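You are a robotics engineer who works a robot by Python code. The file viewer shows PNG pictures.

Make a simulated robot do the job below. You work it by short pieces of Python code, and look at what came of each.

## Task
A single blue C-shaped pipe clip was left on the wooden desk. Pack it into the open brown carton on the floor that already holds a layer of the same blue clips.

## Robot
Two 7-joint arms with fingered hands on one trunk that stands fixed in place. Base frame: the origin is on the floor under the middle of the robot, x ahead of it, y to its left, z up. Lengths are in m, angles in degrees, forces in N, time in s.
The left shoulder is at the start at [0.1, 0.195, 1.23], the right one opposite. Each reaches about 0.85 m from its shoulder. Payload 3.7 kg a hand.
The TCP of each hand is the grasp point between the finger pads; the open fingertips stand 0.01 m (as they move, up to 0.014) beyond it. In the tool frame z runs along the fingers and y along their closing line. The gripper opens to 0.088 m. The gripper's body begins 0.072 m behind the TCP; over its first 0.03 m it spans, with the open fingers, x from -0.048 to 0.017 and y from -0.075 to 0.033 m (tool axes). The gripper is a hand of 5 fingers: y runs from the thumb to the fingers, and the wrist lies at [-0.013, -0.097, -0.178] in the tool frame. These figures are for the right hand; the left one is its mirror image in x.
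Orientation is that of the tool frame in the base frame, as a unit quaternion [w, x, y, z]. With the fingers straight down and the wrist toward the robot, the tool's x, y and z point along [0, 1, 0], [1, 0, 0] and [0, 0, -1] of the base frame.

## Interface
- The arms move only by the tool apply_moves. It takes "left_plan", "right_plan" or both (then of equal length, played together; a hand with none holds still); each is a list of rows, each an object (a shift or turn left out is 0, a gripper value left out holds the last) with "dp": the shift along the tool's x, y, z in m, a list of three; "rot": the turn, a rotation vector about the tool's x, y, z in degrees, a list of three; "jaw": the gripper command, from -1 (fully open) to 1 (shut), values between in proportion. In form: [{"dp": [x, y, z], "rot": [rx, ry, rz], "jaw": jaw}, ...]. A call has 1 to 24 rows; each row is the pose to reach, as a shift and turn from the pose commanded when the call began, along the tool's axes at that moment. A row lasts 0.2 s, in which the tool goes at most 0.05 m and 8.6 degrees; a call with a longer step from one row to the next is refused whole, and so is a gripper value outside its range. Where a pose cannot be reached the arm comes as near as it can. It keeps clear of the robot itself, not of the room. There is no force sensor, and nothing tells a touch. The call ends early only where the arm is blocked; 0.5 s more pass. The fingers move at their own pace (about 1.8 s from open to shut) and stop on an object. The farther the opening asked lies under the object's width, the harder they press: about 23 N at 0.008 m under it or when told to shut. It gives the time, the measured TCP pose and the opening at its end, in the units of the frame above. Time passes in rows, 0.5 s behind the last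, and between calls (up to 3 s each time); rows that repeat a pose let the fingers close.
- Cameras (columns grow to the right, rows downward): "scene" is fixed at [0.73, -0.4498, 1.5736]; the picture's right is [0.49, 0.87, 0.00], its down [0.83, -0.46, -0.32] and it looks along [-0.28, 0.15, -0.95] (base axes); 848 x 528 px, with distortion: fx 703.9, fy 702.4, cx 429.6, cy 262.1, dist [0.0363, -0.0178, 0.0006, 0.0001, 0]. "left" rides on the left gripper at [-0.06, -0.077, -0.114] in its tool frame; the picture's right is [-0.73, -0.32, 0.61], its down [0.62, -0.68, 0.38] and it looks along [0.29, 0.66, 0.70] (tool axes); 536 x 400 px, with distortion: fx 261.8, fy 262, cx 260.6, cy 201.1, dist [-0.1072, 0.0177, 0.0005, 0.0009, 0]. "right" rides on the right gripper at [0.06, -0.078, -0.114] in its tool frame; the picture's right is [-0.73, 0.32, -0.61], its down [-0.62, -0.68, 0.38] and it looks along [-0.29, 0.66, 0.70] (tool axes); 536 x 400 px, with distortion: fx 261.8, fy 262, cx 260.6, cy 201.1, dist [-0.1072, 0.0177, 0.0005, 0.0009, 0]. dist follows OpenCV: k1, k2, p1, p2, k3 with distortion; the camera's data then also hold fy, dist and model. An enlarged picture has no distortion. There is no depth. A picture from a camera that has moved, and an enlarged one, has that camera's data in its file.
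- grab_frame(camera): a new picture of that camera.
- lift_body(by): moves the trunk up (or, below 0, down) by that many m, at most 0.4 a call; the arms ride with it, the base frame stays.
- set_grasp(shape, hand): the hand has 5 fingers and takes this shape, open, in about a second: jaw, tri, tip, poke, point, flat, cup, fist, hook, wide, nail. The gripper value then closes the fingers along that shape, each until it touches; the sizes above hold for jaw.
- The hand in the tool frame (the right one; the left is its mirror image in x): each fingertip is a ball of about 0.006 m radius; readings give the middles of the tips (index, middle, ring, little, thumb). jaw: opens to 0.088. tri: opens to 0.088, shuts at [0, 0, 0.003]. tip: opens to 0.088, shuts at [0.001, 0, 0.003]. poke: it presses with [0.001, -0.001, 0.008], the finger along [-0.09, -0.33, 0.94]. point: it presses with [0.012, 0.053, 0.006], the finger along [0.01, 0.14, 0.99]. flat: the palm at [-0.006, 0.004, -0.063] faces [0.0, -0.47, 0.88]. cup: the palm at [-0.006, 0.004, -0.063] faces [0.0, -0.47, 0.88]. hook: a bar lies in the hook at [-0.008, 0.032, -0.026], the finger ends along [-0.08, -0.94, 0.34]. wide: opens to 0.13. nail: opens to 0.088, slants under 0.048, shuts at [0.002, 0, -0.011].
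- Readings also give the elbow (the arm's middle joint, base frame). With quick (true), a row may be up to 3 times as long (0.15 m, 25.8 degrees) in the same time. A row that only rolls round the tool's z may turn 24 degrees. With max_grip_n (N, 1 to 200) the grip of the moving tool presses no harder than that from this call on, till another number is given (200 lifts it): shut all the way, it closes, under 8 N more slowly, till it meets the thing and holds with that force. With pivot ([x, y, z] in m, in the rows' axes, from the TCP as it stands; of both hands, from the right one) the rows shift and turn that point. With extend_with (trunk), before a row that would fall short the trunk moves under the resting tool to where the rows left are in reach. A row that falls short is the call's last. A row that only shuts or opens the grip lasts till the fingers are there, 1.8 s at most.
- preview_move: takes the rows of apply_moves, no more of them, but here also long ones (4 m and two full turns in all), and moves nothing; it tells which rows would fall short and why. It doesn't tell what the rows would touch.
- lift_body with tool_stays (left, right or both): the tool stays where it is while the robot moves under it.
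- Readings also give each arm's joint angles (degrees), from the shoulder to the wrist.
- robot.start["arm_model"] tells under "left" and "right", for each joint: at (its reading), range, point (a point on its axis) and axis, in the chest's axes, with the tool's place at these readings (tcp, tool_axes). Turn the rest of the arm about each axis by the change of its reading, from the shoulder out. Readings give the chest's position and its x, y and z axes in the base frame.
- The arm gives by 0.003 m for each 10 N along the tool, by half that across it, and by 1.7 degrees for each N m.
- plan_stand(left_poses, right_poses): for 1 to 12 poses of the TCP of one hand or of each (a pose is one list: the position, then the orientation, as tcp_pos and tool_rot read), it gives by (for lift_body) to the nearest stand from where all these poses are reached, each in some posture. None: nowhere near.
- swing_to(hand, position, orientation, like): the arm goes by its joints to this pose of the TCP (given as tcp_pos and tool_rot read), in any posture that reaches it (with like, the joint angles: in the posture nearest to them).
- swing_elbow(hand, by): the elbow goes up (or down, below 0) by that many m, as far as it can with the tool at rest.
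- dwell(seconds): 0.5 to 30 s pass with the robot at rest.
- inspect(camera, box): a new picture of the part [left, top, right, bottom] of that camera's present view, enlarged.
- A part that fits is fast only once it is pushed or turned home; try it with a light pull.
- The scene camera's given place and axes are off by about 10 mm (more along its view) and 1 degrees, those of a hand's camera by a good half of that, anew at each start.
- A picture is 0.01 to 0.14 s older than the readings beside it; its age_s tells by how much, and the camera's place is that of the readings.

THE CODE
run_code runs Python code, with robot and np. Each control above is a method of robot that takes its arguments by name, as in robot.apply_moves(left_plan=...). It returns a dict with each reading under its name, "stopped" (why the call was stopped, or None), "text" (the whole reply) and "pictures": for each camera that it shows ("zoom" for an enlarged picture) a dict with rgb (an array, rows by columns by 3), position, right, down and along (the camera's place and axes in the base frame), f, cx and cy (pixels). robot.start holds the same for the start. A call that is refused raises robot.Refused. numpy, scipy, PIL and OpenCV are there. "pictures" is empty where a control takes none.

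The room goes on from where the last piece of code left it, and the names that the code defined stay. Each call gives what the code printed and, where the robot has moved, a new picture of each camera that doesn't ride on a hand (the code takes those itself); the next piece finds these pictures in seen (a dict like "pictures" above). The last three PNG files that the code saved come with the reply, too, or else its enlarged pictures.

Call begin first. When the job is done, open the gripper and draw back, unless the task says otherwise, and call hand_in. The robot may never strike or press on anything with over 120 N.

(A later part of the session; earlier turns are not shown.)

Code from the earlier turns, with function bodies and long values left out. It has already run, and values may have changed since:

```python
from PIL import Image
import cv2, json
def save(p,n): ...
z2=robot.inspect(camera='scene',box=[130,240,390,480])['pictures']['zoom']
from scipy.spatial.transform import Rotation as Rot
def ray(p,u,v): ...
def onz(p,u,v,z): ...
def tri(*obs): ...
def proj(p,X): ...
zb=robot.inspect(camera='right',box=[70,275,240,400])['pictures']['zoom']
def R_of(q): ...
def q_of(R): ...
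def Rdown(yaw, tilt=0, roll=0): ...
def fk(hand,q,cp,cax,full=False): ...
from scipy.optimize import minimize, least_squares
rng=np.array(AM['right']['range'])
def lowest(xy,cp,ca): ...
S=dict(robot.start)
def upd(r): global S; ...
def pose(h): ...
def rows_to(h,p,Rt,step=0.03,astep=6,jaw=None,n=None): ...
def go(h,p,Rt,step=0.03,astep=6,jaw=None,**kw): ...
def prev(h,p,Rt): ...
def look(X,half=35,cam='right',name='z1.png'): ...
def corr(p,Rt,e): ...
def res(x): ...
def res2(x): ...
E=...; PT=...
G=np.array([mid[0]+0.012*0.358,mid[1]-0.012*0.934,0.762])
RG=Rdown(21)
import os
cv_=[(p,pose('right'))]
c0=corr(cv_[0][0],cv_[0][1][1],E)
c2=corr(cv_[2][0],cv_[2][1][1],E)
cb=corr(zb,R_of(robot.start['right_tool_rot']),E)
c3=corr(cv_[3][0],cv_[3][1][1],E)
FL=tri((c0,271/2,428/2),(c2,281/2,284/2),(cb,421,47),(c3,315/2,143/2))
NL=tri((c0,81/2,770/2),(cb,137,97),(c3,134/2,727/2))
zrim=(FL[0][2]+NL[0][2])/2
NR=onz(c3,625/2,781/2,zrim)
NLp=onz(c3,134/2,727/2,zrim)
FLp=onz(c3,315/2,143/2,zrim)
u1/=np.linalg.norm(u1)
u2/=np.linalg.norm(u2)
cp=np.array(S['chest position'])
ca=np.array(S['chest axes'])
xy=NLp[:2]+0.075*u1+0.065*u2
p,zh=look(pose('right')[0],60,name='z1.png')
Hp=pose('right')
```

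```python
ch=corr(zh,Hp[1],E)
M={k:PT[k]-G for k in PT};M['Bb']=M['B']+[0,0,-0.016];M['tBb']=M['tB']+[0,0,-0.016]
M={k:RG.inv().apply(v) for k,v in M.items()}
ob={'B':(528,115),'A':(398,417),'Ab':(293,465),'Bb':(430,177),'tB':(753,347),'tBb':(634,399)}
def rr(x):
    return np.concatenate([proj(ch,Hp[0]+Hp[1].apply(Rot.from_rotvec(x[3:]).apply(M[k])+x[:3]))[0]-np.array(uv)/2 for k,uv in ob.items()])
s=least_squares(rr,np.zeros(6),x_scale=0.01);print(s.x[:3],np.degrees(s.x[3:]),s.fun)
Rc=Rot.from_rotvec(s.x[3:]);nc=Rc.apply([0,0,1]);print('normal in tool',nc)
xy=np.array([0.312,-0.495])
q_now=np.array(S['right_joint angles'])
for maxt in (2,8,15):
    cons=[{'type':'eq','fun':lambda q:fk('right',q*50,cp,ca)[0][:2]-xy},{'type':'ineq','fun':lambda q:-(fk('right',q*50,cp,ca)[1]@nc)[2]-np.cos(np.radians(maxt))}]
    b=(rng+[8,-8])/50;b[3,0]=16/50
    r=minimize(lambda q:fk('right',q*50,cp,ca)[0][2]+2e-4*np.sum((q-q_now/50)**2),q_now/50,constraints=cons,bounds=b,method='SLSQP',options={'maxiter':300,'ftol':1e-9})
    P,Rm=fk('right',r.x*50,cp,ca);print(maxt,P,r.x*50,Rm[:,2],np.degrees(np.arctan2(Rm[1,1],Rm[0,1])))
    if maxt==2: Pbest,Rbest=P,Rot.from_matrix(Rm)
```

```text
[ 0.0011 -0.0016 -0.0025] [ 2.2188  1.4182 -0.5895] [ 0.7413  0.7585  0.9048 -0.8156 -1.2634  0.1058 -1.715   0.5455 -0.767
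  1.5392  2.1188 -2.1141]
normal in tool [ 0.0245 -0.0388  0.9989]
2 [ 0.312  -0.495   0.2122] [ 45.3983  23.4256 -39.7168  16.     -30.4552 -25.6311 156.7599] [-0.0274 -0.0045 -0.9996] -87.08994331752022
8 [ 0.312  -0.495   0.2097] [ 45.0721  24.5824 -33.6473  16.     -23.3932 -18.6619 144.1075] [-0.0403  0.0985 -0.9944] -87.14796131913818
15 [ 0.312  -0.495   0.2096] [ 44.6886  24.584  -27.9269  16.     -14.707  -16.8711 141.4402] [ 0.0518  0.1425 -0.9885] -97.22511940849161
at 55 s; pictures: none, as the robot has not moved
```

```python
RT=Rdown(-87,tilt=-2)
go('right',[0.312,-0.495,0.25],RT,step=0.012,astep=2.5)
prev('right',[0.312,-0.495,0.21],RT)
r=go('right',[0.312,-0.495,0.213],RT,step=0.006)
upd(robot.dwell(seconds=0.7));print(S['text'])
p=robot.grab_frame(camera='right')['pictures']['right'];cv_.append((p,pose('right')))
im=cv2.resize(p['rgb'],None,fx=2,fy=2,interpolation=cv2.INTER_CUBIC)
c4=corr(p,pose('right')[1],E);tp=pose('right')[0]
for zz in np.linspace(0.02,tp[2],10):
    u,v=proj(c4,[tp[0],tp[1],zz])[0];cv2.circle(im,(int(2*u),int(2*v)),4,(255,0,0),-1)
Image.fromarray(im).save('z1.png')
```

```text
right at [ 0.3116 -0.4932  0.2528] err 0.0034 0.41 w 0.0261 chest [0.2545, 0.0004, 1.0154]
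right hand would fall short: row 1 (row 1: the arm is stretched; short by 0.003 m and 0.0 degrees; no clear posture reaches the last pose from here; with extend_with the robot looks for a place from which the rows are in reach)
right fingertips at the last pose, as now bent (base frame): [[0.322, -0.513, 0.205], [0.307, -0.513, 0.204], [0.293, -0.495, 0.264], [0.283, -0.495, 0.268], [0.312, -0.474, 0.208]]
right at [ 0.3137 -0.4955  0.2136] err 0.0019 0.41 w 0.0261 chest [0.2545, 0.0005, 1.0157]
time: 60.3
left_tcp_pos: [0.5603, 0.3198, 0.5513]
left_tool_rot: [0.0, 0.706, 0.708, -0.002]
left_grip_width: 0.0875
left_shape: jaw
left_fingertips: [[-0.0054, 0.0489, 0.0019], [0.009, 0.0494, 0.0029], [0.0224, 0.0496, -0.0002], [0.0361, 0.0478, -0.0162], [0.0006, -0.0506, 0.0013]]
left_joint angles: [39.3, 75.2, -39.2, 122.4, 5.5, -42.6, 74.7]
left_elbow: [0.2758, 0.5117, 0.8976]
right_tcp_pos: [0.3137, -0.4958, 0.2137]
right_tool_rot: [-0.017, 0.999, 0.027, -0.005]
right_grip_width: 0.0261
right_shape: tri
right_fingertips: [[0.0077, 0.0182, 0.0033], [-0.0068, 0.0176, 0.0044], [-0.0205, -0.0039, -0.0551], [-0.0314, -0.0049, -0.0588], [-0.0003, -0.0214, 0.0024]]
right_joint angles: [48.6, 20.5, -26.2, 6.1, -51.2, -17.7, 163.8]
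right_elbow: [0.2957, -0.3, 0.6849]
trunk travel left (down, up): [-0.032, 0.383]
chest position: [0.2544, 0.0004, 1.0157]
chest axes: [[0.6608, 0.0, -0.7505], [0.0, 1.0, 0.0], [0.7505, 0.0, 0.6608]]
at 60 s; pictures: scene, z1.png
```

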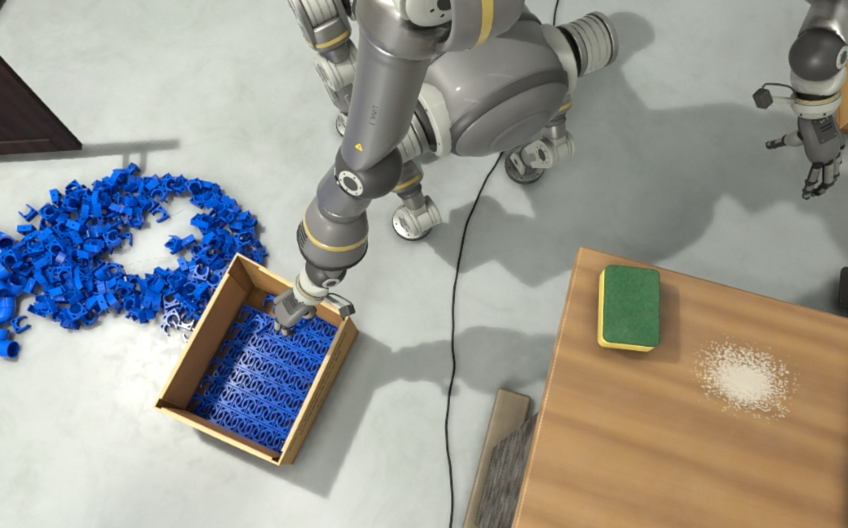

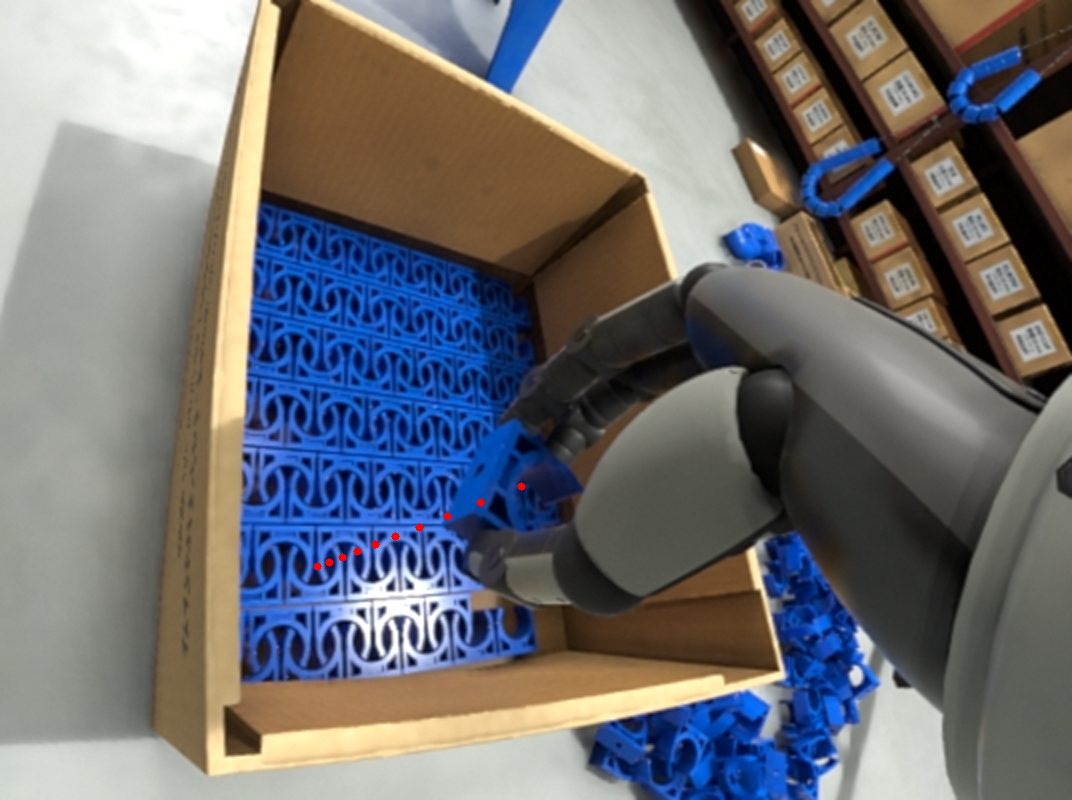

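```python
r=upd(robot.lift_body(by=-0.02));print(r['text'])
```

```text
time: 60.8
left_tcp_pos: [0.5603, 0.3198, 0.5513]
left_tool_rot: [0.0, 0.706, 0.708, -0.002]
left_grip_width: 0.0875
left_shape: jaw
left_fingertips: [[-0.0054, 0.0489, 0.0019], [0.009, 0.0494, 0.0029], [0.0224, 0.0496, -0.0002], [0.0361, 0.0478, -0.0162], [0.0006, -0.0506, 0.0013]]
left_joint angles: [39.3, 75.2, -39.2, 122.4, 5.5, -42.6, 74.7]
left_elbow: [0.2758, 0.5117, 0.8976]
right_tcp_pos: [0.3136, -0.4959, 0.2137]
right_tool_rot: [-0.017, 0.999, 0.027, -0.005]
right_grip_width: 0.0261
right_shape: tri
right_fingertips: [[0.0077, 0.0182, 0.0033], [-0.0068, 0.0176, 0.0044], [-0.0205, -0.0039, -0.0551], [-0.0314, -0.0049, -0.0588], [-0.0003, -0.0214, 0.0024]]
right_joint angles: [48.6, 20.5, -26.2, 6.1, -51.2, -17.7, 163.8]
right_elbow: [0.2957, -0.3, 0.6849]
right hand out of reach, approached as far as the arm can: row 1
trunk travel left (down, up): [-0.032, 0.383]
chest position: [0.2544, 0.0004, 1.0157]
chest axes: [[0.6609, 0.0, -0.7505], [0.0, 1.0, 0.0], [0.7505, 0.0, 0.6609]]
at 61 s; pictures: scene
```

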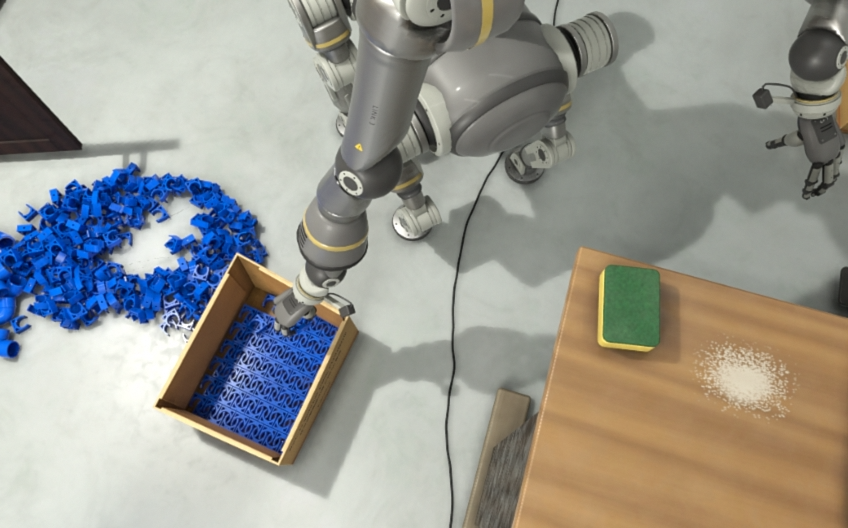

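```python
before=robot.grab_frame(camera='right')['pictures']['right']
upd(robot.apply_moves(right_plan=[{'jaw':-0.3}]*4))
upd(robot.dwell(seconds=1.5));print(S['right_grip_width'],pose('right')[0])
p=robot.grab_frame(camera='right')['pictures']['right'];after=p
Image.fromarray(cv2.resize(p['rgb'],None,fx=2,fy=2,interpolation=cv2.INTER_CUBIC)).save('z1.png')
save(robot.inspect(camera='right',box=[90,200,310,364])['pictures']['zoom'],'z2.png')
```

```text
0.0586 [ 0.3131 -0.4963  0.2129]
at 65 s; pictures: scene, z1.png, z2.png
```

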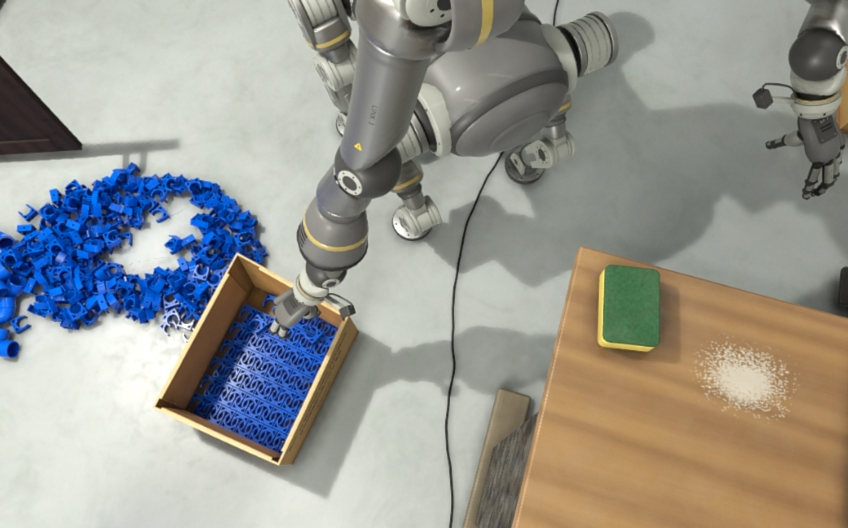

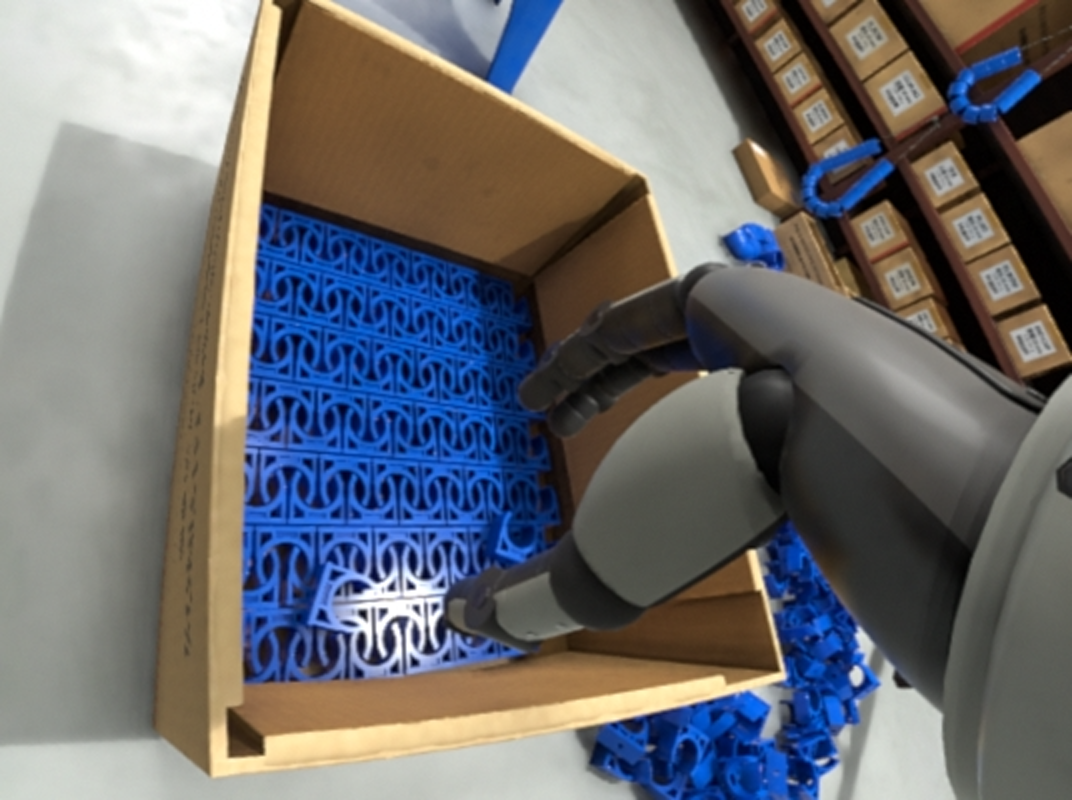

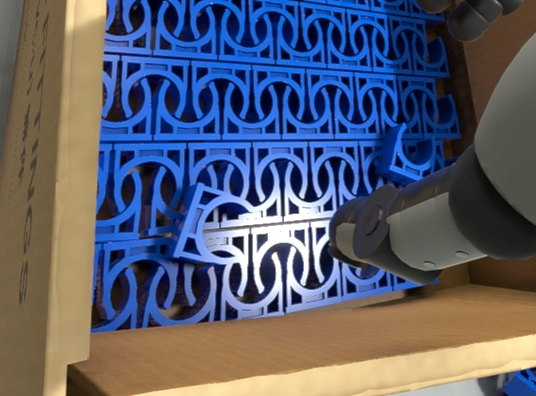

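```python
go('right',[0.315,-0.50,0.30],RT,step=0.012)
go('right',[0.34,-0.52,0.45],Rdown(-70),step=0.025,astep=4,jaw=-1)
r=upd(robot.lift_body(by=0.21));print(r['stopped'],r['right_tcp_pos'],r['left_tcp_pos'],r['chest position'])
go('right',[0.32,-0.45,0.88],Rdown(-30),step=0.025,astep=4)
upd(robot.dwell(seconds=2))
zf=robot.inspect(camera='scene',box=[130,240,390,480])['pictures']['zoom']
Image.fromarray(np.hstack([z2['rgb'][:,150:680],zf['rgb'][:,150:680]])).save('z1.png')
save(robot.inspect(camera='scene',box=[260,290,360,370])['pictures']['zoom'],'z2.png')
pl=robot.grab_frame(camera='left')['pictures']['left'];pr=robot.grab_frame(camera='right')['pictures']['right']
Image.fromarray(np.hstack([pl['rgb'],pr['rgb']])).save('z3.png')
```

```text
right at [ 0.3152 -0.5001  0.3007] err 0.0007 0.12 w 0.0586 chest [0.2543, 0.0005, 1.0156]
right at [ 0.3399 -0.5189  0.4493] err 0.0013 0.25 w 0.0817 chest [0.2538, -0.0005, 1.0182]
None [0.3399, -0.5201, 0.6584] [0.5606, 0.3204, 0.76] [0.0857, 0.0007, 1.2264]
right at [ 0.3204 -0.4477  0.8823] err 0.0033 0.3 w 0.0817 chest [0.0855, 0.0007, 1.2267]
at 80 s; pictures: scene, z1.png, z2.png, z3.png
```

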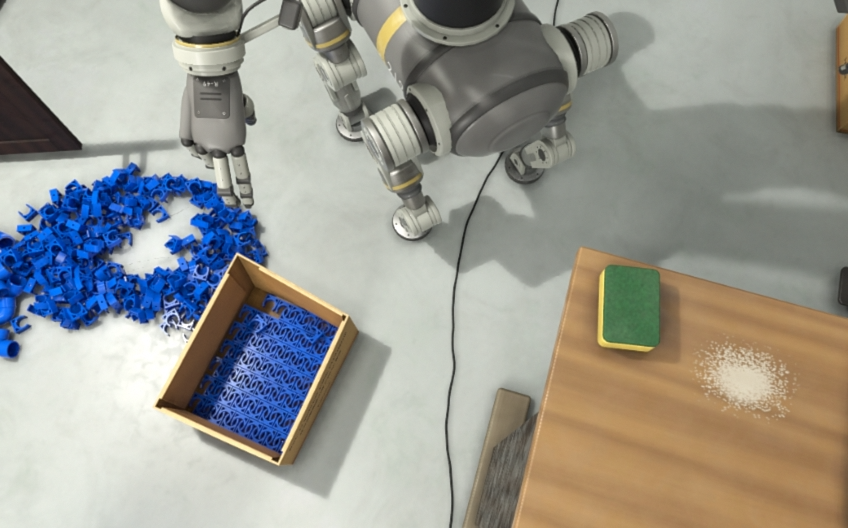

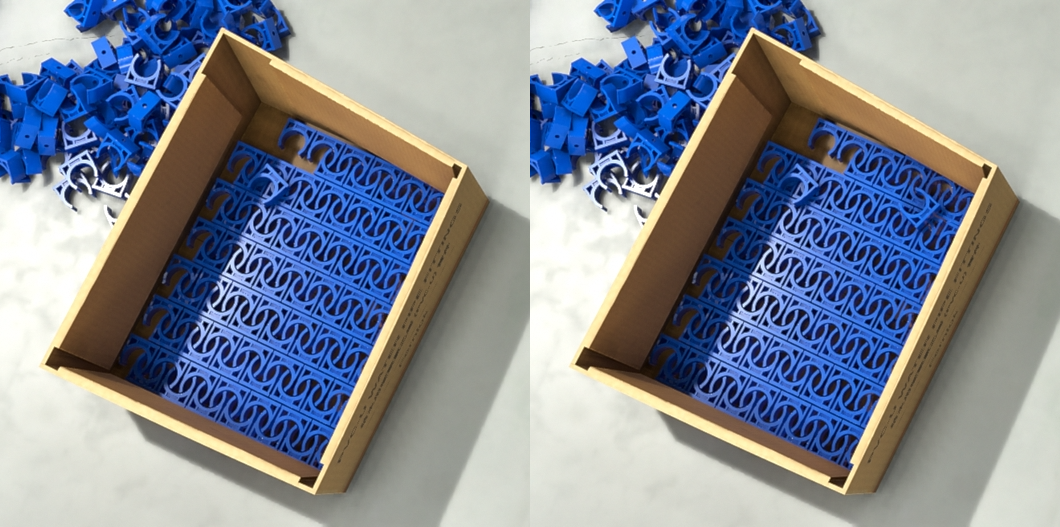

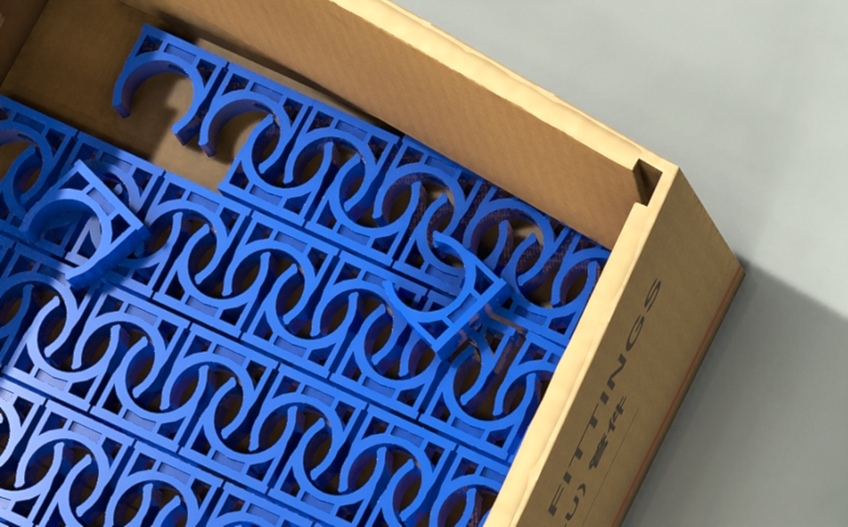

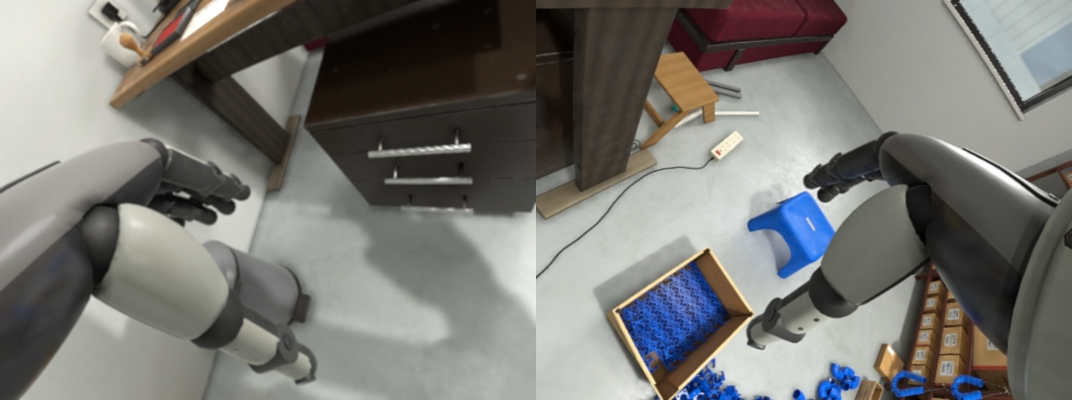

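Request:
hand_in()

```text
Handed in.
```

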